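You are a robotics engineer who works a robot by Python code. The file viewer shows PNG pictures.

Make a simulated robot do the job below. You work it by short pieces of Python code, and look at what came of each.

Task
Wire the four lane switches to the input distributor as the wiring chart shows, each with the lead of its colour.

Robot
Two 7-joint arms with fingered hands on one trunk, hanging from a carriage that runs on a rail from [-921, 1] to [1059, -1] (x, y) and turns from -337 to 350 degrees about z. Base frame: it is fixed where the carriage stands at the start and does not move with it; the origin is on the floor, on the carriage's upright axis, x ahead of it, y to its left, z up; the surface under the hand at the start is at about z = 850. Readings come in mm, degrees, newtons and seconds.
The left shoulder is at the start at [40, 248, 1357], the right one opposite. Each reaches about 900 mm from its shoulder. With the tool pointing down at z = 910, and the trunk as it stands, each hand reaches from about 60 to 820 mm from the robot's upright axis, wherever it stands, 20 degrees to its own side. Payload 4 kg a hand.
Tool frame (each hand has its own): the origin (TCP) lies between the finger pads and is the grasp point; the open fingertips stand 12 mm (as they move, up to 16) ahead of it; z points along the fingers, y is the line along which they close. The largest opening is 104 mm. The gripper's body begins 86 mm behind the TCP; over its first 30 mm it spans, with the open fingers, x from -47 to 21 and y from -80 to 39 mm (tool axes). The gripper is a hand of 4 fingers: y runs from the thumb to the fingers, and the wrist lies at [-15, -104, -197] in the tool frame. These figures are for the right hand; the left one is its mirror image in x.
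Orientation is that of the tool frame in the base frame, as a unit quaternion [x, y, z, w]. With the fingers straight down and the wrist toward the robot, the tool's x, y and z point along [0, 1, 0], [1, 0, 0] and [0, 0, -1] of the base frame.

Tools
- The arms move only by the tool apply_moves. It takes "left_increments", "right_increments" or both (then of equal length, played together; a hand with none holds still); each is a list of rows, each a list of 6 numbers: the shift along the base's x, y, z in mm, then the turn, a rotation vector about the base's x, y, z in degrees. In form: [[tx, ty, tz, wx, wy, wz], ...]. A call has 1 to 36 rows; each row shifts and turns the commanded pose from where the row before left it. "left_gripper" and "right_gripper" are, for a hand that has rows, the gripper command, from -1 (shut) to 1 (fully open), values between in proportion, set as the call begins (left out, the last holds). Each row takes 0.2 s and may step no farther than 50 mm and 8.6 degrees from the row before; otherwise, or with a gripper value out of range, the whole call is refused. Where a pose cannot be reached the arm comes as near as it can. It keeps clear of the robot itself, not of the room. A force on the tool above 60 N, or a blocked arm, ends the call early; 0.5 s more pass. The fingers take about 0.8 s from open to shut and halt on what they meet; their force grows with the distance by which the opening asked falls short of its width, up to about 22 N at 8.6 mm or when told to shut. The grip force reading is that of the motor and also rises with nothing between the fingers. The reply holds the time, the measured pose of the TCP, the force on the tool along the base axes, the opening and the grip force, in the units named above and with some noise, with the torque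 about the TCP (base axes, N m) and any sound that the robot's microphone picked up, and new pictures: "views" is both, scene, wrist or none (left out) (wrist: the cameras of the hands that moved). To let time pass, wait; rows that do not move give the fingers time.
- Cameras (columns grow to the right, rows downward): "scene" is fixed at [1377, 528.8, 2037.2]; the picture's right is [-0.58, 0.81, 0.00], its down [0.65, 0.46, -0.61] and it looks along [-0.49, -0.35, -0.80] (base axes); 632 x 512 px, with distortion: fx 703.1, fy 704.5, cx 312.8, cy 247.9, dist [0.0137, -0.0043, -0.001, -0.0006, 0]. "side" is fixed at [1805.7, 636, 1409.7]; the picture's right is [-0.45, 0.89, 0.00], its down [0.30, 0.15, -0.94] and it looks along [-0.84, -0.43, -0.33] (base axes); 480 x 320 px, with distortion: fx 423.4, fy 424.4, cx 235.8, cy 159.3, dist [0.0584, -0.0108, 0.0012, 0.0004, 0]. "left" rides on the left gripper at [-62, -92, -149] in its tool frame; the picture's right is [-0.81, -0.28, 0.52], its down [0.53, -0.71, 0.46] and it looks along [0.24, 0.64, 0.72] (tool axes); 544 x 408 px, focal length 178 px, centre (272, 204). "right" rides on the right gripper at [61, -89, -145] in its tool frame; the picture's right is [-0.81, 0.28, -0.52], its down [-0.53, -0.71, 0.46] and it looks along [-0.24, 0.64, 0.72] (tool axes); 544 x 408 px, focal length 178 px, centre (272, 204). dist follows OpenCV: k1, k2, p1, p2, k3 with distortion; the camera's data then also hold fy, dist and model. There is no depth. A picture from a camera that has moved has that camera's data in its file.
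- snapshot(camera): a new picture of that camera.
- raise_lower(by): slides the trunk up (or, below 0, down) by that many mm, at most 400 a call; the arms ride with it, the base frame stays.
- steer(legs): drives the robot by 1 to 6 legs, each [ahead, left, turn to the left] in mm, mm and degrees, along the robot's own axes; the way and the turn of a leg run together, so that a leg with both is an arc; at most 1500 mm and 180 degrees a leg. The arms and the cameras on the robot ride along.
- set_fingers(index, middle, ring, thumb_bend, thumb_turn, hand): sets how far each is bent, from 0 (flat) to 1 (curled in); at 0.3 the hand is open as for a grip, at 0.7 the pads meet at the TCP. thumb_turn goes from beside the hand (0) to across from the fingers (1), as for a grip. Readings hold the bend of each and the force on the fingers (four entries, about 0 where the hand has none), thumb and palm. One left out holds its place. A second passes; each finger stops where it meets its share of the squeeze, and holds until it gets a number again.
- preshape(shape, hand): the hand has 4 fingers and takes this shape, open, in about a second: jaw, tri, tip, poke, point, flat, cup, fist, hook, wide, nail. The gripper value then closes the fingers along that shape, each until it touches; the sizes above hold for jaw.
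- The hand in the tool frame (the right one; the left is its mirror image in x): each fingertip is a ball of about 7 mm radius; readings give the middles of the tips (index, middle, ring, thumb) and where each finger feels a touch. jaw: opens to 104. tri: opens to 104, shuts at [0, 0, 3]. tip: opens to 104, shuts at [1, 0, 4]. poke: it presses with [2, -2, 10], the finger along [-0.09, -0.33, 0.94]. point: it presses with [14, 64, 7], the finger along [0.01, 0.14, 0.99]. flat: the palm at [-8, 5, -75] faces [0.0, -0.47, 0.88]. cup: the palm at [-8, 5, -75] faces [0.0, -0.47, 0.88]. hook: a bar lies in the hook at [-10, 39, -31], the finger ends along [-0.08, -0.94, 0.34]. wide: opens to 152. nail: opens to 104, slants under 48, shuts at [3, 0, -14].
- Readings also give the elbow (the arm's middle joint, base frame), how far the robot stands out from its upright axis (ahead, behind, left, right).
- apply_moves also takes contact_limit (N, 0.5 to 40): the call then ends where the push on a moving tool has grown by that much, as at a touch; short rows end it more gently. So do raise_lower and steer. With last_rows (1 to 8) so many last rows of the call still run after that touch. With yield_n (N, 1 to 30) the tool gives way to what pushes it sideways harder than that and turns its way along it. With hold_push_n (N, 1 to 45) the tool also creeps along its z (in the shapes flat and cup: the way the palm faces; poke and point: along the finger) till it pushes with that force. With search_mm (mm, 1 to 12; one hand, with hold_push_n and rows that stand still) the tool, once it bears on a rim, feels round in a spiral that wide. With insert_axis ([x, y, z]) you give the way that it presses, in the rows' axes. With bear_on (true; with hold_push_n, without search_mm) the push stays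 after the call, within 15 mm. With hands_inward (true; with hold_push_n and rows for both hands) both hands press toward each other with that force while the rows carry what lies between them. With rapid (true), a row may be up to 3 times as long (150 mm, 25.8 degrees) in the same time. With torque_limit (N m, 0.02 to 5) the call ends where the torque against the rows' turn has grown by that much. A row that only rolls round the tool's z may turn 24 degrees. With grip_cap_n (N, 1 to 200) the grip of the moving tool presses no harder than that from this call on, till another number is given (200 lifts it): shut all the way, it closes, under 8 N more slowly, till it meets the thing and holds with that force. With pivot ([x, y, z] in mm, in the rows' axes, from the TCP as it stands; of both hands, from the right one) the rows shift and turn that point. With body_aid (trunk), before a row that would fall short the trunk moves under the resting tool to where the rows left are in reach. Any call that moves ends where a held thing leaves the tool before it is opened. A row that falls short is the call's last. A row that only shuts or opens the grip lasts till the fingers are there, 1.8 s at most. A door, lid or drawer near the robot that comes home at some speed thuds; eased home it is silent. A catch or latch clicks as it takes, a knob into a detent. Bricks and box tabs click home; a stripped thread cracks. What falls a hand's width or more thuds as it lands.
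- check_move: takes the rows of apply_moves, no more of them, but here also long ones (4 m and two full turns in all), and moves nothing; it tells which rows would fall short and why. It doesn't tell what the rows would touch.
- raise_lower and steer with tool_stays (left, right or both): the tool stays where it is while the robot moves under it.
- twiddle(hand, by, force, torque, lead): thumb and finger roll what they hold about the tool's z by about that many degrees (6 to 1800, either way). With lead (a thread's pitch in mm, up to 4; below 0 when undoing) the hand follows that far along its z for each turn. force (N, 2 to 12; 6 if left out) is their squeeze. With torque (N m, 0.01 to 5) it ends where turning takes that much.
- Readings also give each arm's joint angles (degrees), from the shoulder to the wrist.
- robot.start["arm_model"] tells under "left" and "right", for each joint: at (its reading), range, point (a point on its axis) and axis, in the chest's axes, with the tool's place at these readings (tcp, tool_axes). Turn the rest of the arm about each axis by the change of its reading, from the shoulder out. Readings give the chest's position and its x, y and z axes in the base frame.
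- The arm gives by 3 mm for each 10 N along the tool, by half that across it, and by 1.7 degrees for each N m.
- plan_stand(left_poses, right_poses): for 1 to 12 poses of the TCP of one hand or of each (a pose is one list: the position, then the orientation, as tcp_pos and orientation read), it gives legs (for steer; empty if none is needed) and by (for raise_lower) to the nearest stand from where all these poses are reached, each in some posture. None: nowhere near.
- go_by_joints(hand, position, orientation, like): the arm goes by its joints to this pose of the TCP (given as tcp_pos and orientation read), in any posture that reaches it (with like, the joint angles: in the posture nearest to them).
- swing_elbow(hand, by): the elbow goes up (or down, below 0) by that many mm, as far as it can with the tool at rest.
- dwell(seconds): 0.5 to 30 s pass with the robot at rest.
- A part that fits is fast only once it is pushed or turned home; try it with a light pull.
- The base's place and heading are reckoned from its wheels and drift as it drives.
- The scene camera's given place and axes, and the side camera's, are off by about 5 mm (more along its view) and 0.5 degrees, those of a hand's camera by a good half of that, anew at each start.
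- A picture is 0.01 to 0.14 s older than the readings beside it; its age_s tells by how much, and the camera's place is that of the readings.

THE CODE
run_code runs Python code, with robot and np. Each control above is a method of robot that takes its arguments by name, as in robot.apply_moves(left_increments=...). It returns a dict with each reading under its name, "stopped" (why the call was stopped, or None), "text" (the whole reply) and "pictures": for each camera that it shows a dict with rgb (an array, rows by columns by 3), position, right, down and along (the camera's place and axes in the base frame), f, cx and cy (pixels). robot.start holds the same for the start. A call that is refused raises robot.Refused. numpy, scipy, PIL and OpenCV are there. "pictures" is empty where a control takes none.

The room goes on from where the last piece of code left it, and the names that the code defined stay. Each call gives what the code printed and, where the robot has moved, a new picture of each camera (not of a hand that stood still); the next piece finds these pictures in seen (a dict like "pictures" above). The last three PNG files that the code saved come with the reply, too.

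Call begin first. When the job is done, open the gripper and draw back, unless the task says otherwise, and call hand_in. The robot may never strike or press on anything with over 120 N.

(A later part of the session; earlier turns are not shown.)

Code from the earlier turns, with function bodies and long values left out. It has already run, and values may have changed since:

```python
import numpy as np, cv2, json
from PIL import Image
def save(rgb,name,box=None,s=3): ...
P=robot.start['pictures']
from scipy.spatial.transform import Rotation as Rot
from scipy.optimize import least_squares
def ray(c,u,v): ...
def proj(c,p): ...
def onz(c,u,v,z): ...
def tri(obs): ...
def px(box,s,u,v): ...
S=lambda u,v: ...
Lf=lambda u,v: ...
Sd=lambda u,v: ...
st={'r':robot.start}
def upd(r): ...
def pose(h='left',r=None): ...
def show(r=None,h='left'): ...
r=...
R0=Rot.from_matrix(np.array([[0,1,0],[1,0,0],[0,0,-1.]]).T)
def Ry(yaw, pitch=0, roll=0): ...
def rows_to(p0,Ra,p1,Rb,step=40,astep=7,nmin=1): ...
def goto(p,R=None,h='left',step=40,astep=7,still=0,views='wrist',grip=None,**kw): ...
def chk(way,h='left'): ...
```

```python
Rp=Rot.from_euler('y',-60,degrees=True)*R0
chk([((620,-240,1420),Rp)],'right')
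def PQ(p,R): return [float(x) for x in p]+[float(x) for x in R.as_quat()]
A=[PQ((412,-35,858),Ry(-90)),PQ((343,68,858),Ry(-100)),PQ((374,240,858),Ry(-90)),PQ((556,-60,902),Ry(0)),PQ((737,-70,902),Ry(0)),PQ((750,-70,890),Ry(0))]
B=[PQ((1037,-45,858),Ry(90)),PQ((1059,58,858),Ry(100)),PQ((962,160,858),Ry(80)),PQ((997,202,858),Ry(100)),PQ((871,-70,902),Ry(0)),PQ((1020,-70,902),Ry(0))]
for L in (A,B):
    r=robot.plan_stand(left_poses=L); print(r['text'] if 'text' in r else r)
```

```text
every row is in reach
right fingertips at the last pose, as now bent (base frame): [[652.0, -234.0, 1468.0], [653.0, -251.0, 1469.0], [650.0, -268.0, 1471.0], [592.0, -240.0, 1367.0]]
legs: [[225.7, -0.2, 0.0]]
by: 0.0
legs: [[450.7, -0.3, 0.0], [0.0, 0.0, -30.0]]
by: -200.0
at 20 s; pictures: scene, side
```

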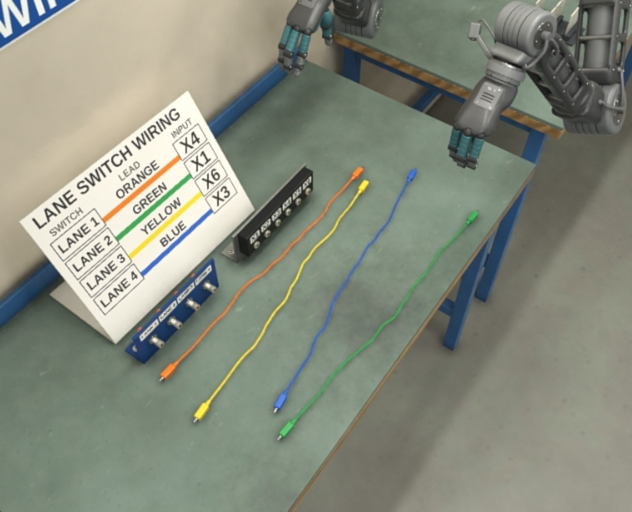

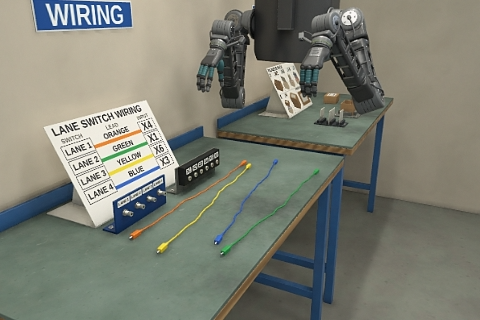

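```python
r=goto((620,-240,1420),Rp,h='right',views='wrist'); show(r,'right'); print(r['right_elbow'],r['right_joint angles'])
AM=robot.start['arm_model']
def fk(q,h='left'):
    m=AM[h]; T=np.eye(4); pts=[]
    for a,a0,pt,ax in zip(q,m['at'],m['point'],m['axis']):
        pt=np.array(pt); ax=np.array(ax)/np.linalg.norm(ax)
        pts.append(T[:3,:3]@pt+T[:3,3])
        Rm=cv2.Rodrigues(ax*np.radians(a-a0))[0]
        M=np.eye(4);M[:3,:3]=Rm;M[:3,3]=pt-Rm@pt;T=T@M
    return T[:3,:3]@np.array(m['tcp'])+T[:3,3], T[:3,:3]@np.array(m['tool_axes']).T, pts
def ik(p,R,cx,head,cz,h='left',q0=None):
    m=AM[h]; rg=np.array(m['range']); H=Rot.from_euler('z',head,degrees=True)
    pl=H.inv().apply(np.array(p,float)-[cx,0,cz]); Rl=(H.inv()*R).as_matrix()
    mid=rg.mean(1); half=(rg[:,1]-rg[:,0])/2
    def f(q):
        t,Rm,_=fk(q,h)
        return np.r_[t-pl,300*cv2.Rodrigues(Rm@Rl.T)[0].ravel(),2*((q-mid)/half)**3]
    s=least_squares(f,np.array(q0 if q0 is not None else m['at'],float),bounds=(rg[:,0],rg[:,1]),max_nfev=60)
    t,Rm,pts=fk(s.x,h)
    return s.x,np.linalg.norm(s.fun[:6]),H.apply(pts[3])+[cx,0,cz]
Bp=[((1037,-45,858),90),((1059,58,858),100),((962,160,858),80),((997,202,858),100),((871,-60,902),0),((1020,-60,902),0)]
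for cx,head,cz in [(650,0,1357),(750,0,1357),(700,-20,1357),(650,-20,1300),(800,0,1400)]:
    print(cx,head,cz)
    for p,y in Bp:
        q,e,el=ik(p,Ry(y),cx,head,cz); print('  ',p,y,q,round(e,1),el)
```

```text
t 21.8 stop None pos [619.6, -239.0, 1419.1] q [0.611, 0.613, 0.352, 0.356] F [0.1, -0.1, -0.4] w 103.7 gf 0.2
[244.0, -340.5, 1120.9] [35.3, 16.6, -6.3, 125.7, 2.5, -62.6, 16.1]
650 0 1357
   (1037, -45, 858) 90 [  11.7  -23.   -40.1   67.   -37.9 -115.   127.4] 5.3 [ 772.1  103.2 1076.9]
   (1059, 58, 858) 100 [   7.2  -19.8  -25.9   78.3  -45.9 -115.   120. ] 0.0 [ 755.   125.7 1062.1]
   (962, 160, 858) 80 [ -20.    -5.9  -27.   112.2  -51.1 -102.6   96.1] 0.0 [ 605.9  201.1 1045.6]
   (997, 202, 858) 100 [ -11.   -10.2  -16.5  105.5  -48.9 -109.6  104.2] 0.0 [ 658.4  182.1 1039.4]
   (871, -60, 902) 0 [-19.3   6.7 -63.5 118.8 -46.1 -83.6  57.2] 0.0 [ 595.2  258.7 1045.3]
   (1020, -60, 902) 0 [  9.3   7.6 -61.2 107.2 -20.5 -87.1  60.5] 0.0 [ 757.4  264.6 1038.5]
750 0 1357
   (1037, -45, 858) 90 [  -9.1  -23.   -43.3   83.2  -52.5 -115.   124.8] 6.8 [ 766.2  102.  1066.7]
   (1059, 58, 858) 100 [ -11.8  -19.5  -31.2   94.9  -54.6 -115.   118.9] 0.0 [ 754.4  124.8 1057.4]
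   (962, 160, 858) 80 [-36.8  -1.8 -32.1 122.  -55.9 -99.6 102.4] 0.0 [ 616.7  221.5 1082.2]
   (997, 202, 858) 100 [ -29.    -8.4  -20.9  118.7  -52.2 -106.9  107.5] 0.0 [ 660.2  189.9 1063.8]
   (871, -60, 902) 0 [-29.5  11.2 -72.3 120.2 -58.7 -83.8  65.6] 0.0 [ 638.7  282.6 1070.3]
   (1020, -60, 902) 0 [-12.1   5.4 -60.5 116.2 -39.1 -84.6  55.4] 0.0 [ 736.4  252.3 1035.5]
700 -20 1357
   (1037, -45, 858) 90 [  -8.3  -23.   -23.7   91.9  -54.7 -115.   123. ] 5.7 [ 761.6   94.8 1062.1]
   (1059, 58, 858) 100 [ -11.8  -20.1  -12.1  103.1  -54.1 -115.   117.9] 0.0 [ 751.9  120.3 1054.7]
   (962, 160, 858) 80 [ -40.1   -3.6  -18.6  126.9  -49.2 -102.5  108.9] 0.0 [ 637.5  255.1 1091. ]
   (997, 202, 858) 100 [ -31.9   -8.9   -5.3  124.2  -44.2 -109.4  112.6] 0.0 [ 669.6  218.6 1069.1]
   (871, -60, 902) 0 [-31.6   9.1 -60.5 123.7 -58.7 -87.9  72.2] 0.0 [ 683.5  296.9 1072.5]
   (1020, -60, 902) 0 [-16.    8.9 -45.4 122.3 -38.3 -87.2  60.9] 0.0 [ 768.1  270.  1039.6]
650 -20 1300
   (1037, -45, 858) 90 [  -3.9  -23.   -20.8   96.7  -56.9 -115.   114.4] 32.4 [ 733.9   88.1 1004.3]
   (1059, 58, 858) 100 [  -5.2  -23.    -7.4  105.4  -59.6 -115.   108.1] 18.4 [ 731.2   95.9 1001.3]
   (962, 160, 858) 80 [ -32.5   -8.8  -15.   132.1  -53.2 -108.2   95.1] 0.0 [ 615.3  215.9 1014.5]
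   (997, 202, 858) 100 [ -22.   -13.6   -1.   127.2  -51.3 -115.    99.1] 0.0 [662.2 178.2 996.1]
   (871, -60, 902) 0 [-30.4   4.1 -56.  132.  -57.  -91.   58.5] 0.0 [ 631.   268.5 1010.4]
   (1020, -60, 902) 0 [-10.3   4.3 -39.4 126.2 -34.3 -93.1  50. ] 0.0 [741.7 236.2 975.9]
800 0 1400
   (1037, -45, 858) 90 [ -12.2  -19.5  -47.6   80.2  -48.1 -113.6  133.3] 0.0 [ 797.4  118.3 1104.1]
   (1059, 58, 858) 100 [ -17.4  -14.9  -34.7   94.2  -50.7 -111.8  126.9] 0.0 [ 771.6  147.9 1097.5]
   (962, 160, 858) 80 [-41.3   3.5 -34.2 117.7 -53.8 -95.6 113.2] 0.0 [ 644.4  250.6 1139.2]
   (997, 202, 858) 100 [ -35.8   -4.   -22.7  116.3  -48.9 -101.6  116.7] 0.0 [ 674.3  214.  1121.4]
   (871, -60, 902) 0 [-30.   14.  -76.3 112.7 -61.7 -81.9  76.6] 0.0 [ 685.   297.8 1117.5]
   (1020, -60, 902) 0 [-16.1   9.2 -64.9 112.6 -43.8 -80.4  64. ] 0.0 [ 762.6  272.7 1084.3]
at 22 s; pictures: scene, right, side
```

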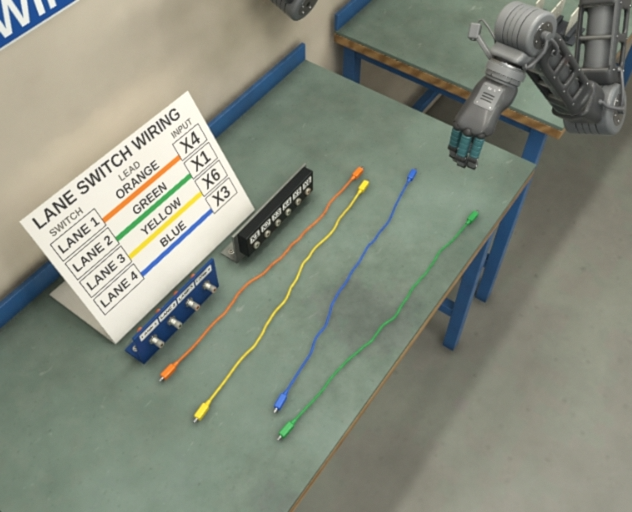

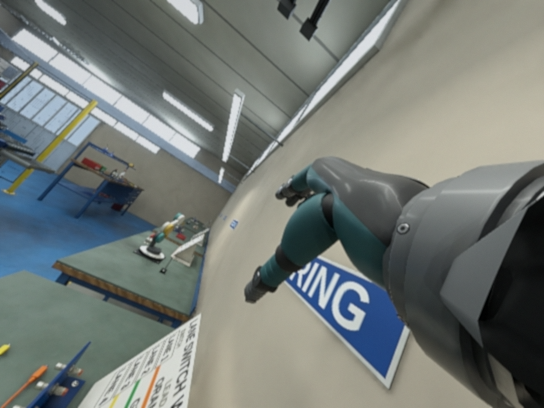

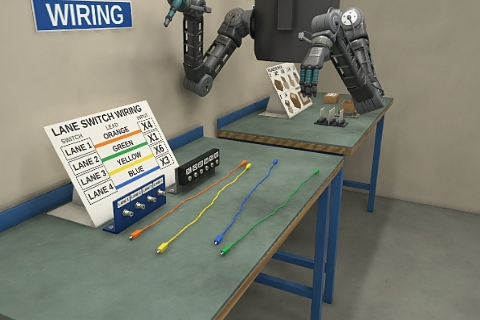

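```python
save(seen['side']['rgb'],'a.png',(0,0,300,150),4)
save(P['right']['rgb'],'b.png',(400,0,544,160),5)
print(tri([(P['side'],132,28),(P['right'],457,79)]))
q0=st['r']['right_joint angles']
for p,pit in [((760,-150,1560),-75),((700,-130,1650),-90),((650,-150,1750),-110)]:
    R=Rot.from_euler('y',pit,degrees=True)*R0
    q,e,el=ik(p,R,0,0,1357,'right',q0); print(p,q,e,el)
```

```text
(array([ 721.3, -276.3, 1339.2]), [16.2, 16.2])
(760, -150, 1560) [ 65.1   9.6 -22.8  87.3 -15.6 -41.5  34.3] 0.0007425576888117311 [ 343.9 -290.7 1247. ]
(700, -130, 1650) [ 71.2  15.2 -31.2  93.  -27.5 -41.   51.4] 0.000497851007697301 [ 348.8 -318.  1279.3]
(650, -150, 1750) [ 77.3  18.3 -32.3  90.4 -50.7 -31.9  74.4] 0.0011614574287854486 [ 351.3 -334.6 1313.3]
at 22 s; pictures: a.png, b.png
```

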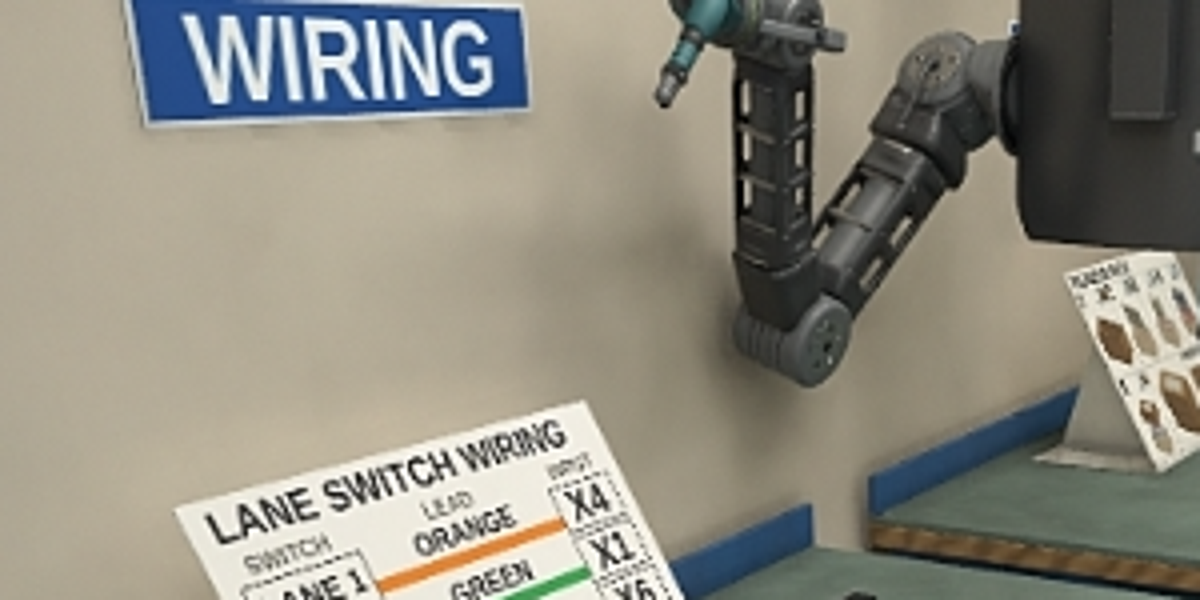

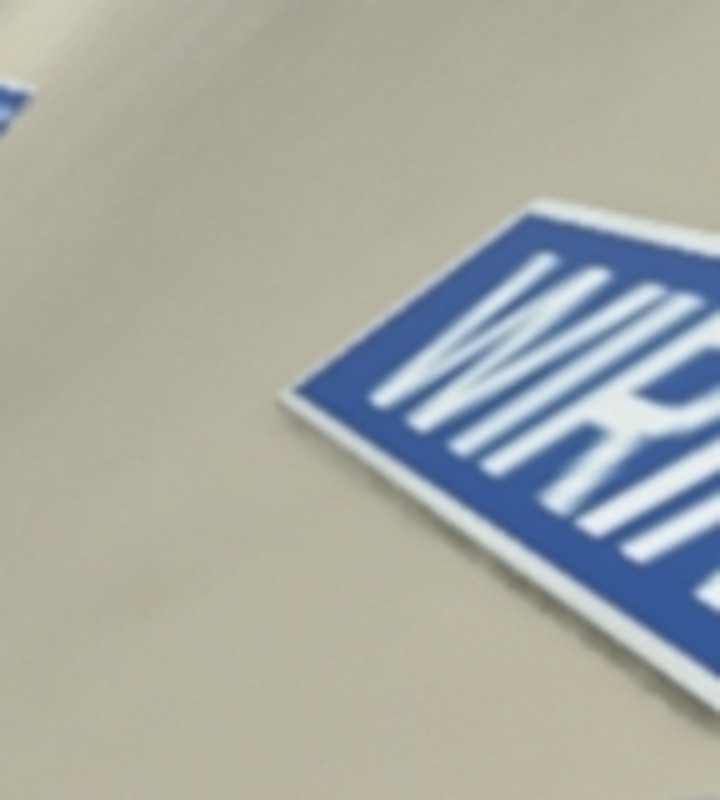

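```python
print(tri([(P['side'],35.6,31.3),(P['right'],455,79.3)]), tri([(P['side'],132.4,27.5),(seen['right'],388,388)]))
q=[72,0,-8,80,0,-40,15]
t,Rm,pts=fk(q,'right'); t=t+[0,0,1357]; print(t,np.array(pts)+[0,0,1357])
r=upd(robot.go_by_joints(hand='right',position=[float(x) for x in t],orientation=[float(x) for x in Rot.from_matrix(Rm).as_quat()],like=q))
show(r,'right'); print(r['right_elbow'],r['right_joint angles'],r['stands out'])
```

```text
(array([ 969.5, -397.1, 1346.9]), [4.0, 4.0]) (array([ 578.7, -393.5, 1353. ]), [3.2, 3.2])
[ 763.4 -156.6 1628.8] [[  40.  -176.5 1357. ]
 [  40.  -248.3 1357. ]
 [ 132.5 -248.3 1327. ]
 [ 358.  -244.  1285.7]
 [ 437.7 -229.3 1369.6]
 [ 549.2 -196.5 1578.4]
 [ 600.  -191.5 1598.7]]
t 24.0 stop stopped (right hand): the arm was blocked; the commanded pose is now the measured one pos [633.1, -179.6, 1456.0] q [0.562, 0.633, 0.383, 0.37] F [1.0, -0.4, -0.3] w 103.7 gf 0.0
[273.2, -327.8, 1141.8] [41.6, 14.9, -12.9, 121.7, 2.0, -59.0, 17.1] [673.0, 94.0, 440.0, 391.0]
at 24 s; hardest press of base, trunk or arm so far: 42 N; pictures: scene, right, side
```

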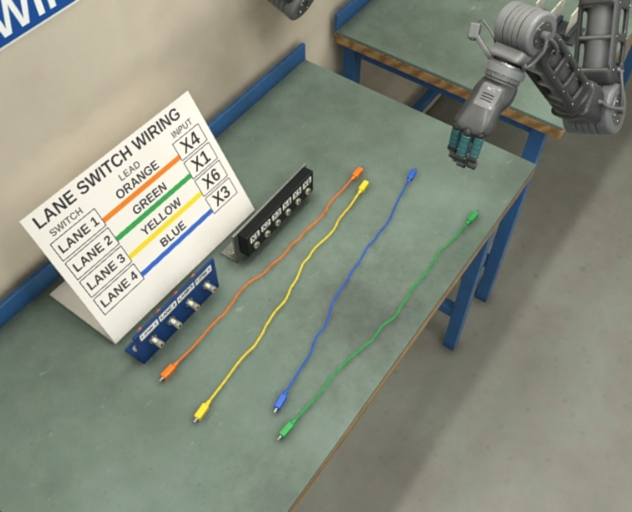

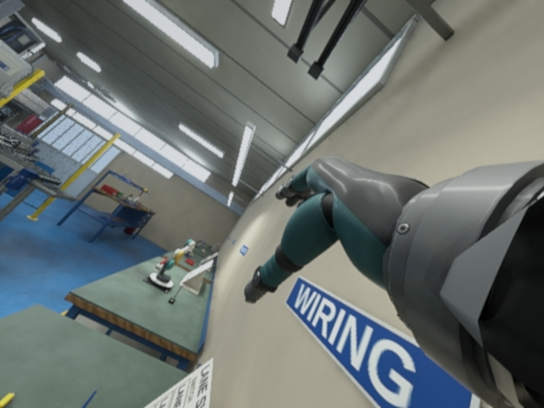

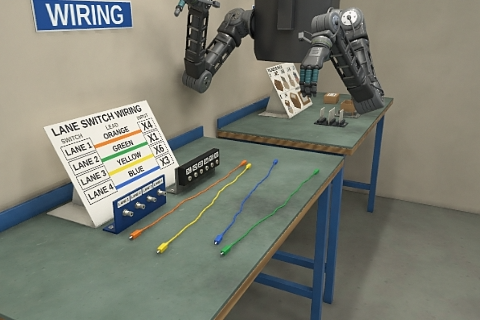

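```python
r=upd(robot.steer(legs=[[0,0,15]]))
show(r,'right'); print(r['right_elbow'],r['right_joint angles'],r['stands out'],r['robot x, y, heading'])
r=upd(robot.swing_elbow(hand='right',by=-20))
show(r,'right'); print(r['right_elbow'],r['right_joint angles'],r['stands out'],r['robot x, y, heading'])
```

```text
t 25.5 stop None pos [657.9, -8.3, 1454.6] q [0.474, 0.702, 0.428, 0.316] F [-0.4, -0.5, -0.3] w 103.7 gf 0.1
[344.4, -246.7, 1140.5] [41.6, 14.9, -12.9, 121.7, 2.0, -59.0, 17.2] [673.0, 94.0, 441.0, 390.0] [-2.5, -0.7, 15.4]
t 26.6 stop None pos [658.1, -8.5, 1454.5] q [0.474, 0.701, 0.428, 0.316] F [0.0, 0.1, -1.1] w 103.7 gf 0.0
[325.9, -180.2, 1127.7] [39.3, 2.3, -6.3, 121.7, 1.5, -59.4, 3.2] [673.0, 94.0, 441.0, 311.0] [-2.5, -0.7, 15.4]
at 27 s; hardest press of base, trunk or arm so far: 42 N; pictures: scene, right, left, side
```

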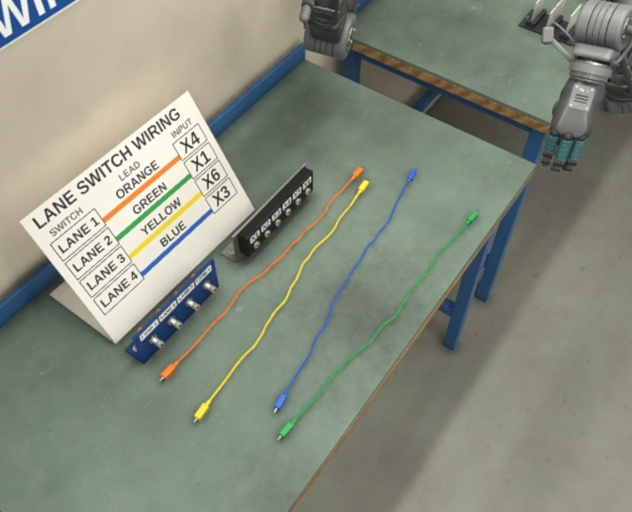

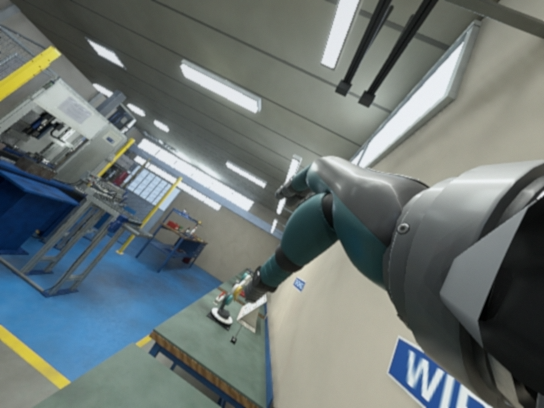

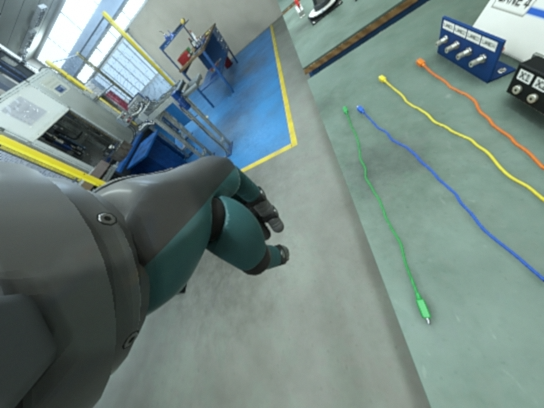

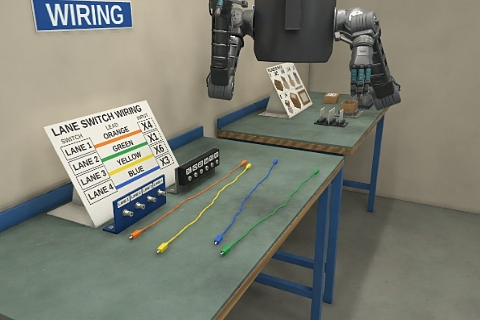

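```python
c2=seen['right']
H=Rot.from_euler('z',15.4,degrees=True)
# camera of the previous view = this one turned back by the carriage turn
Hi=Rot.from_euler('z',-15.5,degrees=True)
c1=dict(c2); 
for k in ('position','right','down','along'): c1[k]=Hi.apply(c2[k])
print(tri([(c1,295,52),(c2,343,88)]),tri([(c1,314,72),(c2,366,99)]))
q=[72,0,-6,80,0,-45,3]
t,Rm,pts=fk(q,'right'); t=H.apply(t)+[0,0,1357]; R=H*Rot.from_matrix(Rm); print(t)
r=upd(robot.go_by_joints(hand='right',position=[float(x) for x in t],orientation=[float(x) for x in R.as_quat()],like=q))
show(r,'right'); print(r['right_elbow'],r['right_joint angles'],r['stands out'])
```

```text
(array([1247. ,   77.1, 2473.4]), [1.2, 1.2]) (array([1253.2,  -69.5, 2469.4]), [5.2, 5.2])
[ 790.5   28.6 1609.3]
t 29.9 stop None pos [791.2, 29.0, 1609.0] q [0.471, 0.673, 0.45, 0.35] F [0.2, 0.7, 0.3] w 103.7 gf 0.0
[390.8, -329.8, 1471.5] [115.4, 37.3, -92.6, 79.6, 11.4, -38.8, 81.9] [806.0, 94.0, 441.0, 491.0]
at 30 s; hardest press of base, trunk or arm so far: 42 N; pictures: scene, right, side
```

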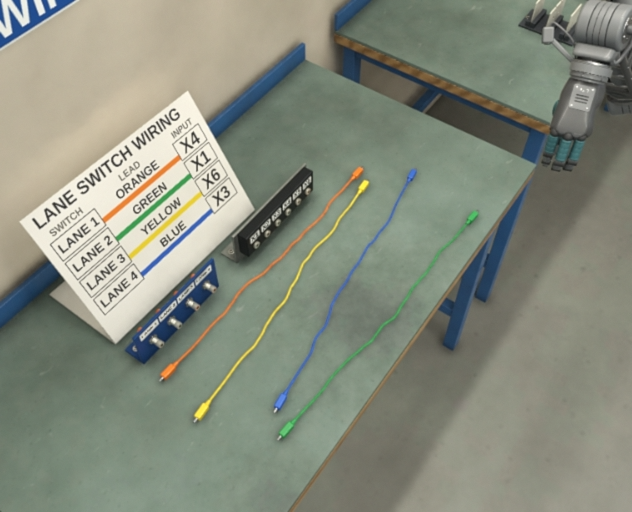

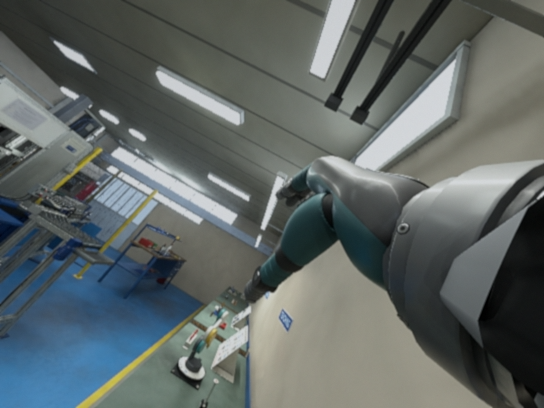

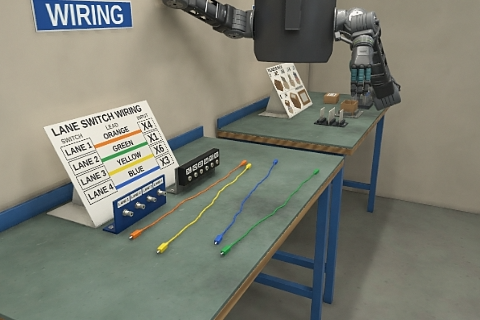

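```python
r=upd(robot.swing_elbow(hand='right',by=-220))
show(r,'right'); print(r['right_elbow'],r['right_joint angles'],r['stands out'],r['robot x, y, heading'])
Ap=[((412,-35,858),-90),((439,-3,858),-80),((343,68,858),-90),((374,240,858),-90),((556,-60,902),0),((737,-60,902),0)]
for cx,head,cz in [(100,0,1357),(200,0,1357),(150,10,1357),(220,15,1357)]:
    print(cx,head,cz)
    for p,y in Ap:
        q,e,el=ik(p,Ry(y),cx,head,cz); print('  ',p,y,q,round(e,1),el)
```

```text
t 32.5 stop None pos [790.6, 28.0, 1608.7] q [0.47, 0.674, 0.45, 0.349] F [0.6, -1.7, 0.8] w 103.7 gf 0.0
[417.0, -160.3, 1288.4] [73.2, 3.2, -10.2, 79.2, 1.1, -45.1, 7.7] [806.0, 94.0, 441.0, 319.0] [-2.5, -0.7, 15.4]
100 0 1357
   (412, -35, 858) -90 [  8.9  21.6 -50.9 106.7  43.8 -65.8 -40.9] 0.0 [ 206.9  345.3 1053.1]
   (439, -3, 858) -80 [  1.7  19.4 -40.  108.2  39.  -67.1 -40.3] 0.0 [ 172.6  337.6 1045.2]
   (343, 68, 858) -90 [-10.1  36.9 -39.  122.5  47.2 -63.  -48.3] 0.0 [ 116.2  427.6 1085.9]
   (374, 240, 858) -90 [-14.6  63.6 -27.2 117.7  81.5 -50.4 -69.8] 0.1 [ 127.   532.7 1198.2]
   (556, -60, 902) 0 [ 35.   12.1 -73.8  95.7   1.5 -83.6  74. ] 0.0 [ 332.8  287.3 1097. ]
   (737, -60, 902) 0 [ 44.8  -4.7 -56.   54.8   4.3 -63.1  54.1] 0.0 [ 378.6  196.4 1141.1]
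200 0 1357
   (412, -35, 858) -90 [ -0.3  28.  -57.8 118.8  32.9 -62.  -32. ] 0.0 [ 255.   377.6 1058.1]
   (439, -3, 858) -80 [ -6.6  29.2 -48.9 120.8  30.6 -60.6 -29.3] 0.0 [ 226.1  386.4 1062.1]
   (343, 68, 858) -90 [ -9.4  51.7 -58.  131.8  33.8 -48.1 -30.3] 0.0 [ 219.7  486.9 1135.9]
   (374, 240, 858) -90 [ -0.7  83.4 -62.  128.5  78.6 -23.8 -63. ] 0.0 [ 253.6  567.6 1292.7]
   (556, -60, 902) 0 [  4.1   5.9 -58.9 108.8 -25.  -86.1  57.3] 0.0 [ 278.8  255.6 1033.4]
   (737, -60, 902) 0 [ 33.2   4.1 -59.9  81.2  -1.3 -75.8  60.3] 0.0 [ 431.2  244.7 1093. ]
150 10 1357
   (412, -35, 858) -90 [ 14.   20.7 -64.  107.3  43.8 -64.3 -38.6] 0.0 [ 218.6  354.2 1056.2]
   (439, -3, 858) -80 [  2.4  17.3 -48.8 108.8  37.  -68.4 -41.8] 0.0 [ 166.5  330.3 1041.4]
   (343, 68, 858) -90 [ -4.7  37.  -50.2 123.1  45.7 -63.9 -48.9] 0.1 [ 112.7  424.7 1082.9]
   (374, 240, 858) -90 [ -6.7  58.6 -35.3 118.7  76.5 -57.3 -71. ] 0.1 [ 103.1  515.8 1171.1]
   (556, -60, 902) 0 [ 34.7   5.8 -81.3  96.2  -0.1 -84.2  73.2] 0.0 [ 332.1  287.  1091.6]
   (737, -60, 902) 0 [ 45.2 -10.4 -67.3  56.3   7.  -63.8  57. ] 0.1 [ 389.   206.4 1144.2]
220 15 1357
   (412, -35, 858) -90 [ 10.2  22.9 -70.5 113.7  38.1 -64.1 -36.2] 0.0 [ 231.4  363.2 1053.5]
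   (439, -3, 858) -80 [ -2.6  20.7 -54.8 115.4  32.7 -67.4 -40.4] 0.0 [ 174.1  339.1 1044.1]
   (343, 68, 858) -90 [ -3.9  43.3 -61.  128.1  41.  -58.9 -45. ] 0.0 [ 139.3  445.5 1101.9]
   (374, 240, 858) -90 [ -7.6  64.9 -42.4 124.2  75.1 -51.8 -71.4] 0.1 [ 122.5  525.9 1198.7]
   (556, -60, 902) 0 [ 13.9   2.8 -74.  103.2 -17.7 -85.4  59.3] 0.0 [ 281.5  259.1 1043. ]
   (737, -60, 902) 0 [ 48.3  -6.2 -83.8  70.5  13.3 -69.4  68.8] 0.0 [ 443.9  249.3 1147.2]
at 32 s; hardest press of base, trunk or arm so far: 42 N; pictures: scene, side
```

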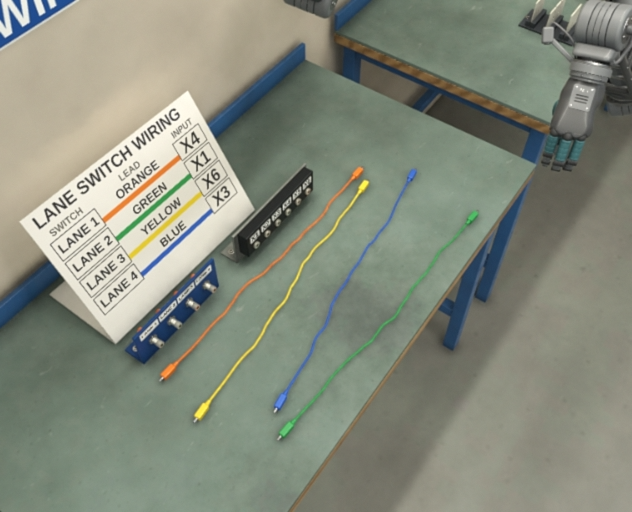

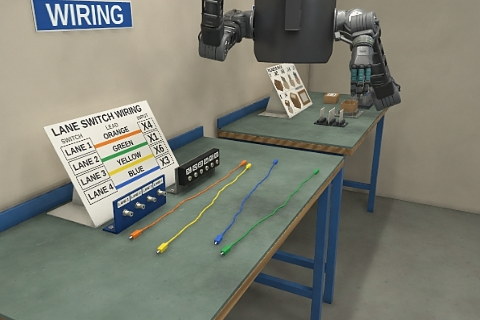

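```python
def status(r=None):
    r=r or st['r']
    print('base',r['robot x, y, heading'],'chest',r['chest position'],'out',r['stands out'],'Relb',r['right_elbow'],'Lelb',r['left_elbow'],'q',r['left_joint angles'])
def drive_to(x):
    bx,by,h=st['r']['robot x, y, heading']; d=x-bx; h=np.radians(h)
    return upd(robot.steer(legs=[[float(d*np.cos(h)),float(-d*np.sin(h)),0]]))
r=upd(robot.steer(legs=[[0,0,-10]])); status()
r=drive_to(140); status(); show()
r=upd(robot.preshape(shape='tri',hand='left'))
views=[]
def snap(tag=None):
    r=upd(robot.dwell(seconds=0.5))
    s=robot.snapshot(camera='left')
    c=s['pictures']['left'] if 'pictures' in s else s
    p,R=pose('left',r)
    v=dict(c); v['p']=p; v['R']=R; v['tips']=np.array(r['left_fingertips']); v['tag']=tag
    views.append(v); return v
r=goto((620,80,980),Ry(0),grip=-0.4); show(); status()
v=snap(); print(v.keys(), v['position'], v['R'].inv().apply(v['position']-v['p']))
save(v['rgb'],'a.png',None,2.5)
```

```text
base [3.4, 3.2, 5.2] chest [-0.1, 0.6, 1355.0] out [806.0, 94.0, 441.0, 319.0] Relb [381.9, -229.1, 1289.7] Lelb [175.9, 386.1, 1105.3] q [28.4, 23.0, -10.4, 123.0, 21.9, -108.4, 21.7]
base [138.4, 0.9, 5.3] chest [134.6, 0.9, 1354.4] out [806.0, 94.0, 441.0, 319.0] Relb [517.2, -226.5, 1290.0] Lelb [309.2, 386.4, 1104.6] q [28.4, 23.0, -10.3, 123.0, 21.9, -108.3, 21.7]
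t 35.2 stop None pos [632.2, 284.6, 1168.7] q [0.675, 0.738, 0.0, 0.001] F [0.1, 0.6, -0.3] w 13.8 gf 0.0
t 38.1 stop None pos [621.1, 81.1, 979.0] q [0.706, 0.708, 0.0, -0.003] F [-0.2, -0.2, -1.3] w 33.5 gf 0.0
base [137.3, -0.5, 5.0] chest [134.9, 1.0, 1354.5] out [806.0, 94.0, 372.0, 319.0] Relb [517.2, -226.5, 1290.0] Lelb [269.6, 314.5, 1058.2] q [18.2, 12.9, -41.7, 110.6, -1.1, -86.5, 38.9]
dict_keys(['position', 'right', 'down', 'along', 'f', 'cx', 'cy', 'age_s', 'rgb', 'p', 'R', 'tips', 'tag']) [ 529.7   19.7 1127.8] [ -60.7  -91.6 -148.4]
at 39 s; hardest press of base, trunk or arm so far: 42 N; pictures: scene, right, left, side, a.png
```

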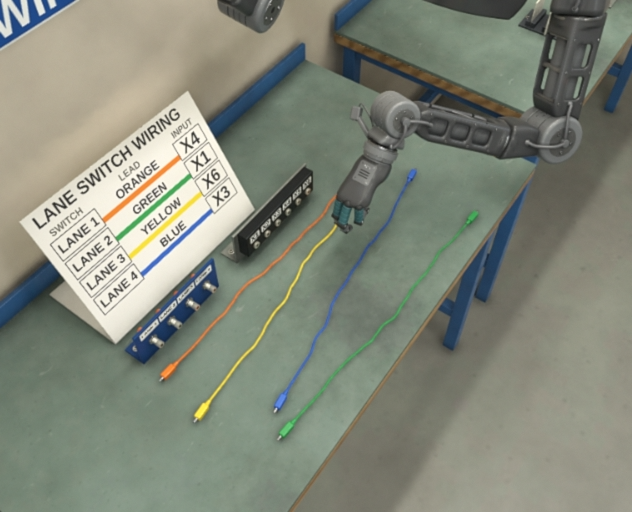

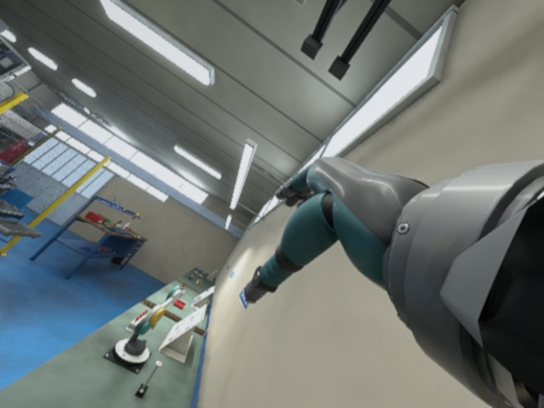

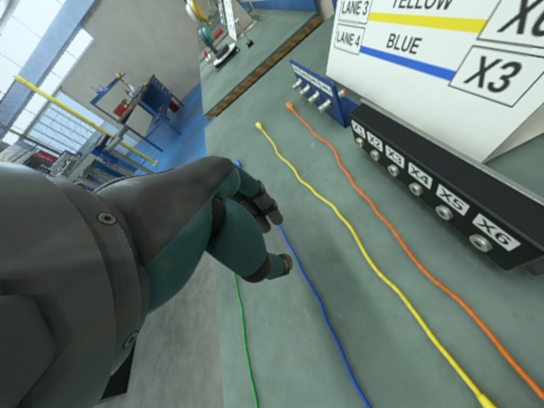

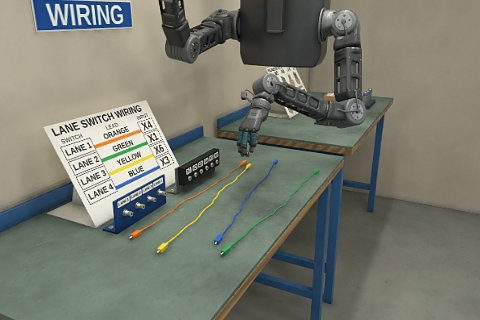

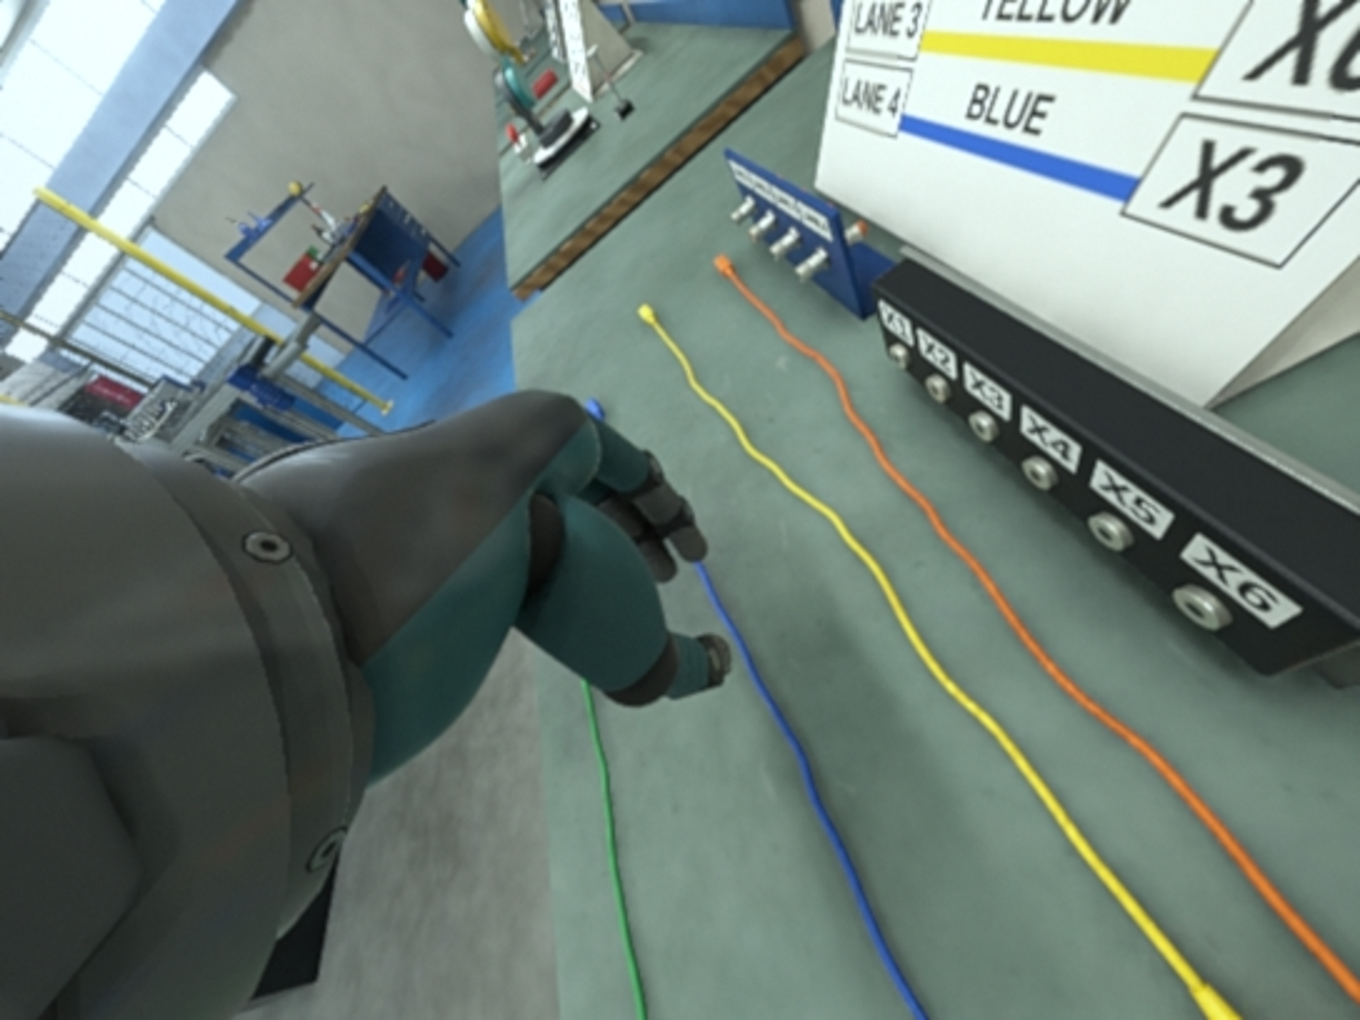

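```python
for i in range(4):
    r=upd(robot.dwell(seconds=0.5)); c=robot.snapshot(camera='left'); c=c['pictures']['left']
    print(r['left_tcp_pos'],r['left_orientation'],c['position'],np.round(c['along'],4).tolist())
VP=[((620,80,890),Ry(0)),((700,40,890),Ry(0)),((740,100,890),Ry(-25)),((650,20,900),Ry(-45)),((560,20,900),Ry(-80)),((520,60,890),Ry(-30)),((560,40,930),Ry(15)),((640,10,930),Ry(0,-25)),((680,10,930),Ry(-20,0,20))]
chk(VP)
print([np.round(R.apply([0,0,1]),2).tolist() for p,R in VP[-2:]])
```

```text
[620.9, 81.1, 979.4] [0.706, 0.708, 0.0, -0.001] [ 529.7   19.8 1127.8] [0.6422, 0.2451, -0.7264]
[620.9, 81.1, 979.4] [0.706, 0.708, 0.0, -0.001] [ 529.7   19.8 1127.8] [0.6422, 0.2452, -0.7263]
[620.9, 81.1, 979.5] [0.706, 0.708, 0.0, -0.001] [ 529.7   19.8 1127.8] [0.6423, 0.2451, -0.7263]
[620.9, 81.1, 979.5] [0.706, 0.708, 0.0, -0.001] [ 529.7   19.8 1127.8] [0.6423, 0.2451, -0.7263]
every row is in reach
left fingertips at the last pose, as now bent (base frame): [[695.0, -6.0, 918.0], [700.0, 10.0, 920.0], [699.0, 29.0, 984.0], [656.0, 18.0, 935.0]]
[[0.0, -0.42, -0.91], [-0.32, 0.12, -0.94]]
at 41 s; hardest press of base, trunk or arm so far: 42 N; pictures: scene, side
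```

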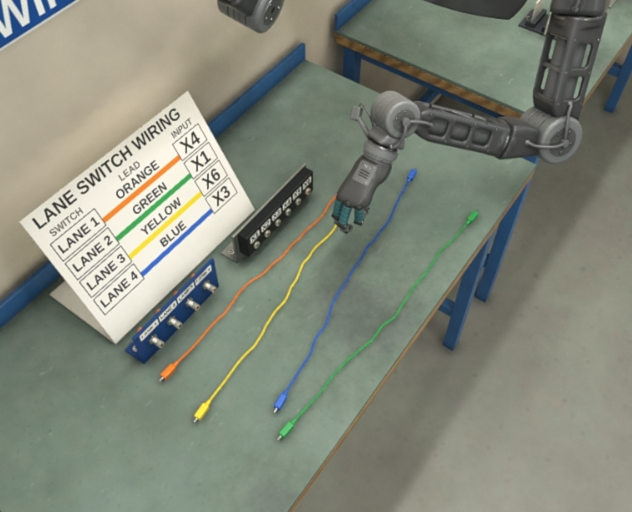

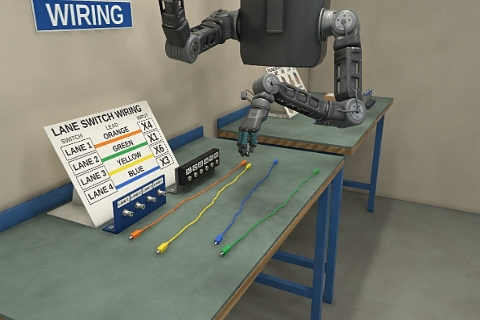

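```python
for p,R in VP:
    r=goto(p,R,views=None,step=30,astep=6)
    if r['stopped']: break
    v=snap(); print(v['p'],v['R'].inv().apply(v['position']-v['p']),r['right_elbow'],r['chest position'])
def sheet(vs,name,box=None,s=1,cols=3):
    ims=[Image.fromarray(v['rgb']) for v in vs]
    if box: ims=[i.crop(box) for i in ims]
    w,h=int(ims[0].width*s),int(ims[0].height*s)
    out=Image.new('RGB',(w*cols,h*((len(ims)+cols-1)//cols)))
    for i,im in enumerate(ims): out.paste(im.resize((w,h),Image.BICUBIC),(w*(i%cols),h*(i//cols)))
    out.save(name)
sheet(views[1:],'a.png')
```

```text
[620.2  78.4 887. ] [ -61.1  -93.2 -150.3] [517.2, -226.5, 1290.0] [134.9, 0.9, 1354.5]
[699.9  41.1 893.8] [ -61.8  -93.5 -148.5] [517.2, -226.5, 1290.0] [134.7, 1.0, 1354.6]
[737.6 100.5 886.8] [ -61.   -94.  -149.1] [517.2, -226.5, 1290.0] [134.8, 0.8, 1354.3]
[650.8  20.  900.9] [ -62.3  -92.4 -149.2] [517.2, -226.5, 1290.0] [134.9, 1.0, 1354.3]
[558.5  20.5 902.5] [ -61.4  -94.4 -146.2] [517.2, -226.5, 1290.0] [134.8, 0.9, 1354.3]
[521.   58.3 887.8] [ -61.4  -92.3 -147.5] [517.2, -226.5, 1290.0] [134.9, 1.2, 1355.5]
[561.9  41.  931.1] [ -61.3  -95.1 -148.3] [517.2, -226.5, 1290.0] [134.7, 1.1, 1355.0]
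[639.   11.6 931.1] [ -60.9  -93.8 -147.4] [517.2, -226.5, 1290.0] [134.9, -0.1, 1353.2]
[679.4   7.6 928.1] [ -60.5  -93.3 -147.6] [517.2, -226.5, 1290.0] [134.8, 0.0, 1353.2]
at 60 s; hardest press of base, trunk or arm so far: 42 N; pictures: scene, left, side, a.png
```

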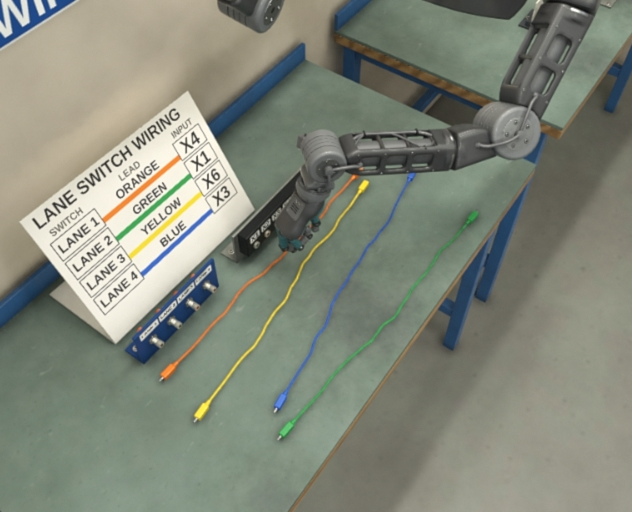

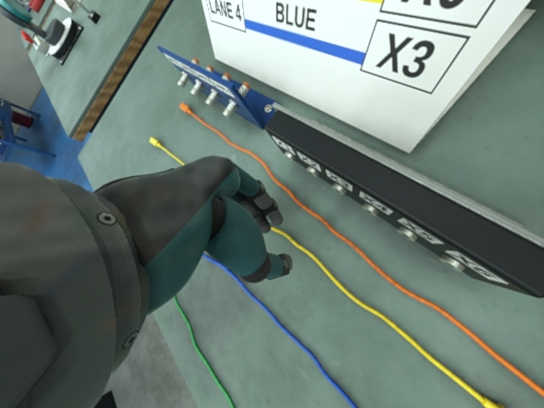

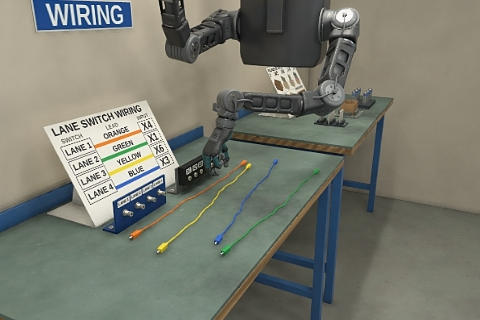

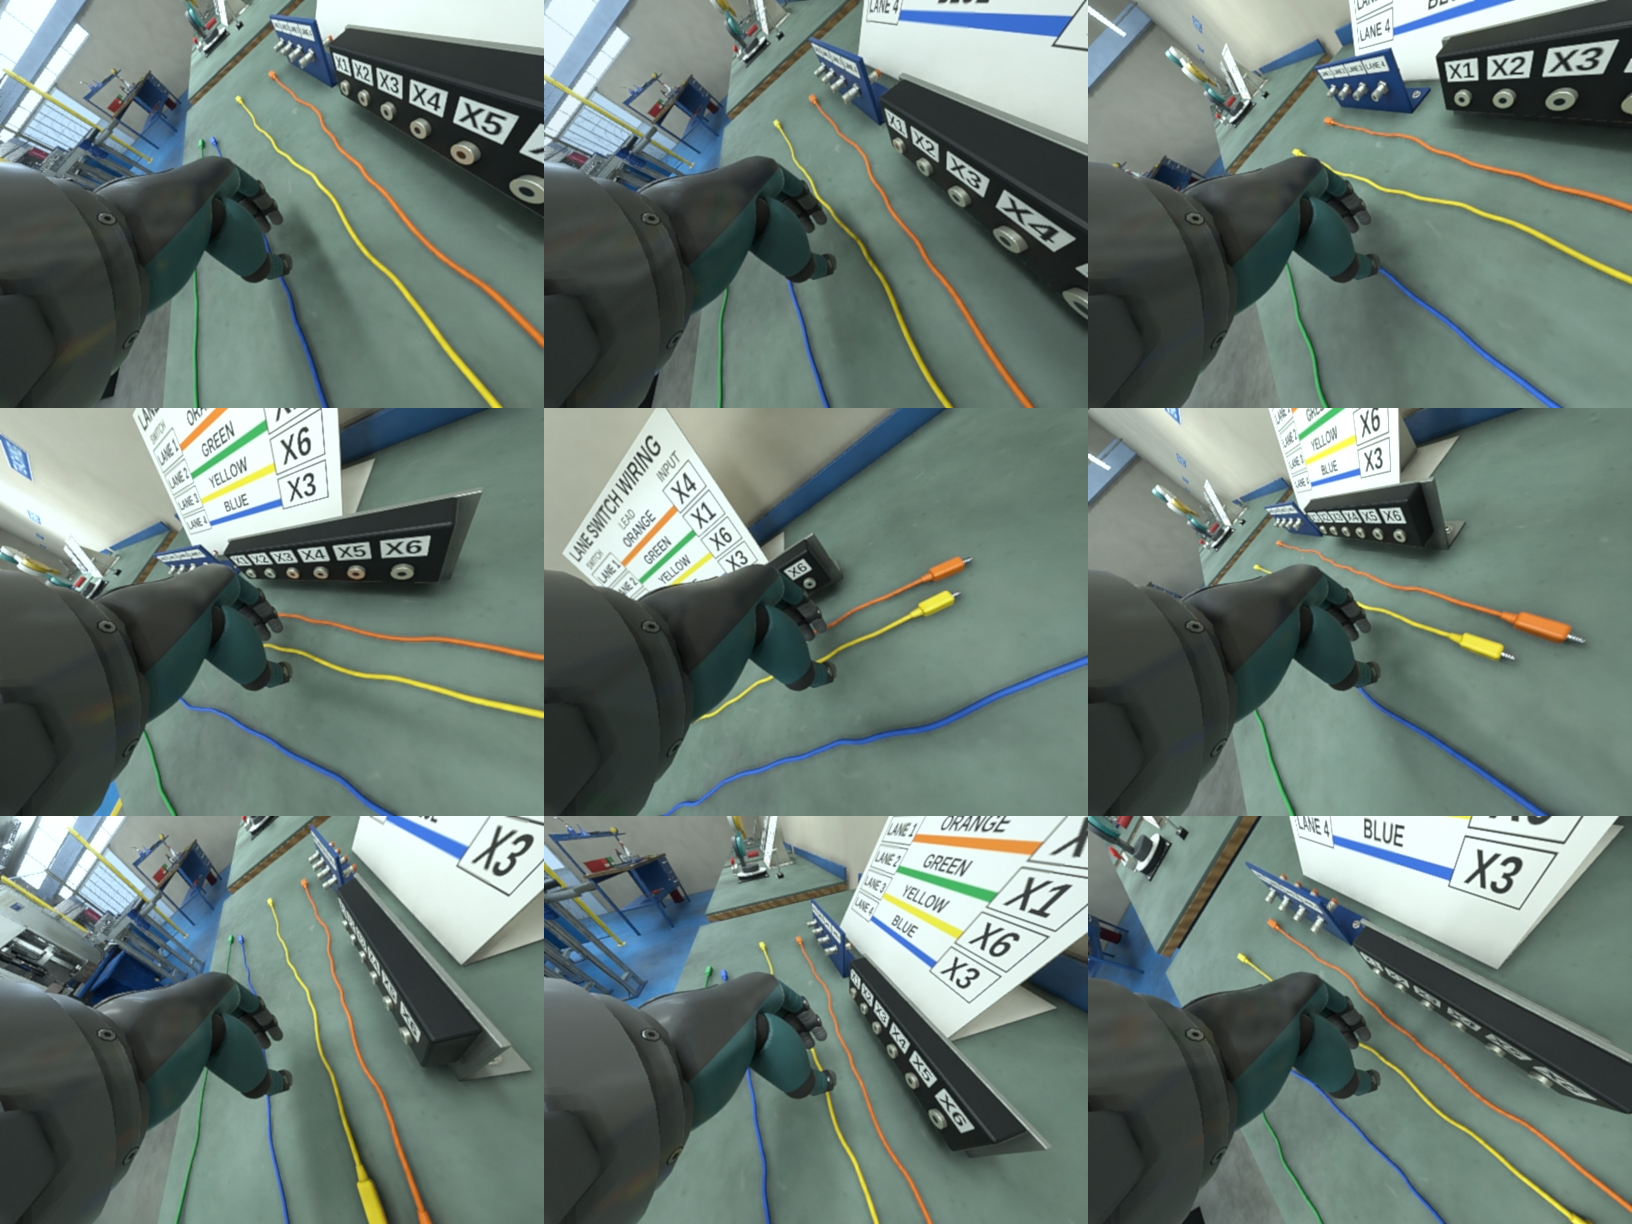

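```python
def rectify(c,o,ex,ey,w,h,s=4):
    gx,gy=np.meshgrid(np.arange(int(w*s))/s,np.arange(int(h*s))/s)
    pts=np.array(o,float)+gx[...,None]*np.array(ex)+gy[...,None]*np.array(ey)
    q=pts-c['position']; Z=q@c['along']; x=(q@c['right'])/Z; y=(q@c['down'])/Z
    if 'dist' in c:
        k1,k2,p1,p2,k3=c['dist']; r2=x*x+y*y; k=1+k1*r2+k2*r2*r2
        x,y=x*k+2*p1*x*y+p2*(r2+2*x*x), y*k+p1*(r2+2*y*y)+2*p2*x*y
    u=c['f']*x+c['cx']; v=c.get('fy',c['f'])*y+c['cy']
    u[Z<=1]=-10
    return cv2.remap(np.asarray(c['rgb']),u.astype(np.float32),v.astype(np.float32),cv2.INTER_CUBIC)
ims=[rectify(v,(780,-77,950),(-1,0,0),(0,0,-1),260,70,3) for v in views]
for im in ims:
    for x in (736.5,700.5,664.5,628.5,592.5,556.5): cv2.drawMarker(im,(int((780-x)*3),int((950-902)*3)),(255,0,0),cv2.MARKER_CROSS,8,1)
Image.fromarray(np.hstack([np.vstack(ims[:5]),np.vstack(ims[5:10])])).save('a.png')
save(views[6]['rgb'],'b.png',(340,180,520,270),7)
save(views[1]['rgb'],'c.png',(380,70,544,220),7)
```

```text
at 60 s; hardest press of base, trunk or arm so far: 42 N; pictures: a.png, b.png, c.png
```

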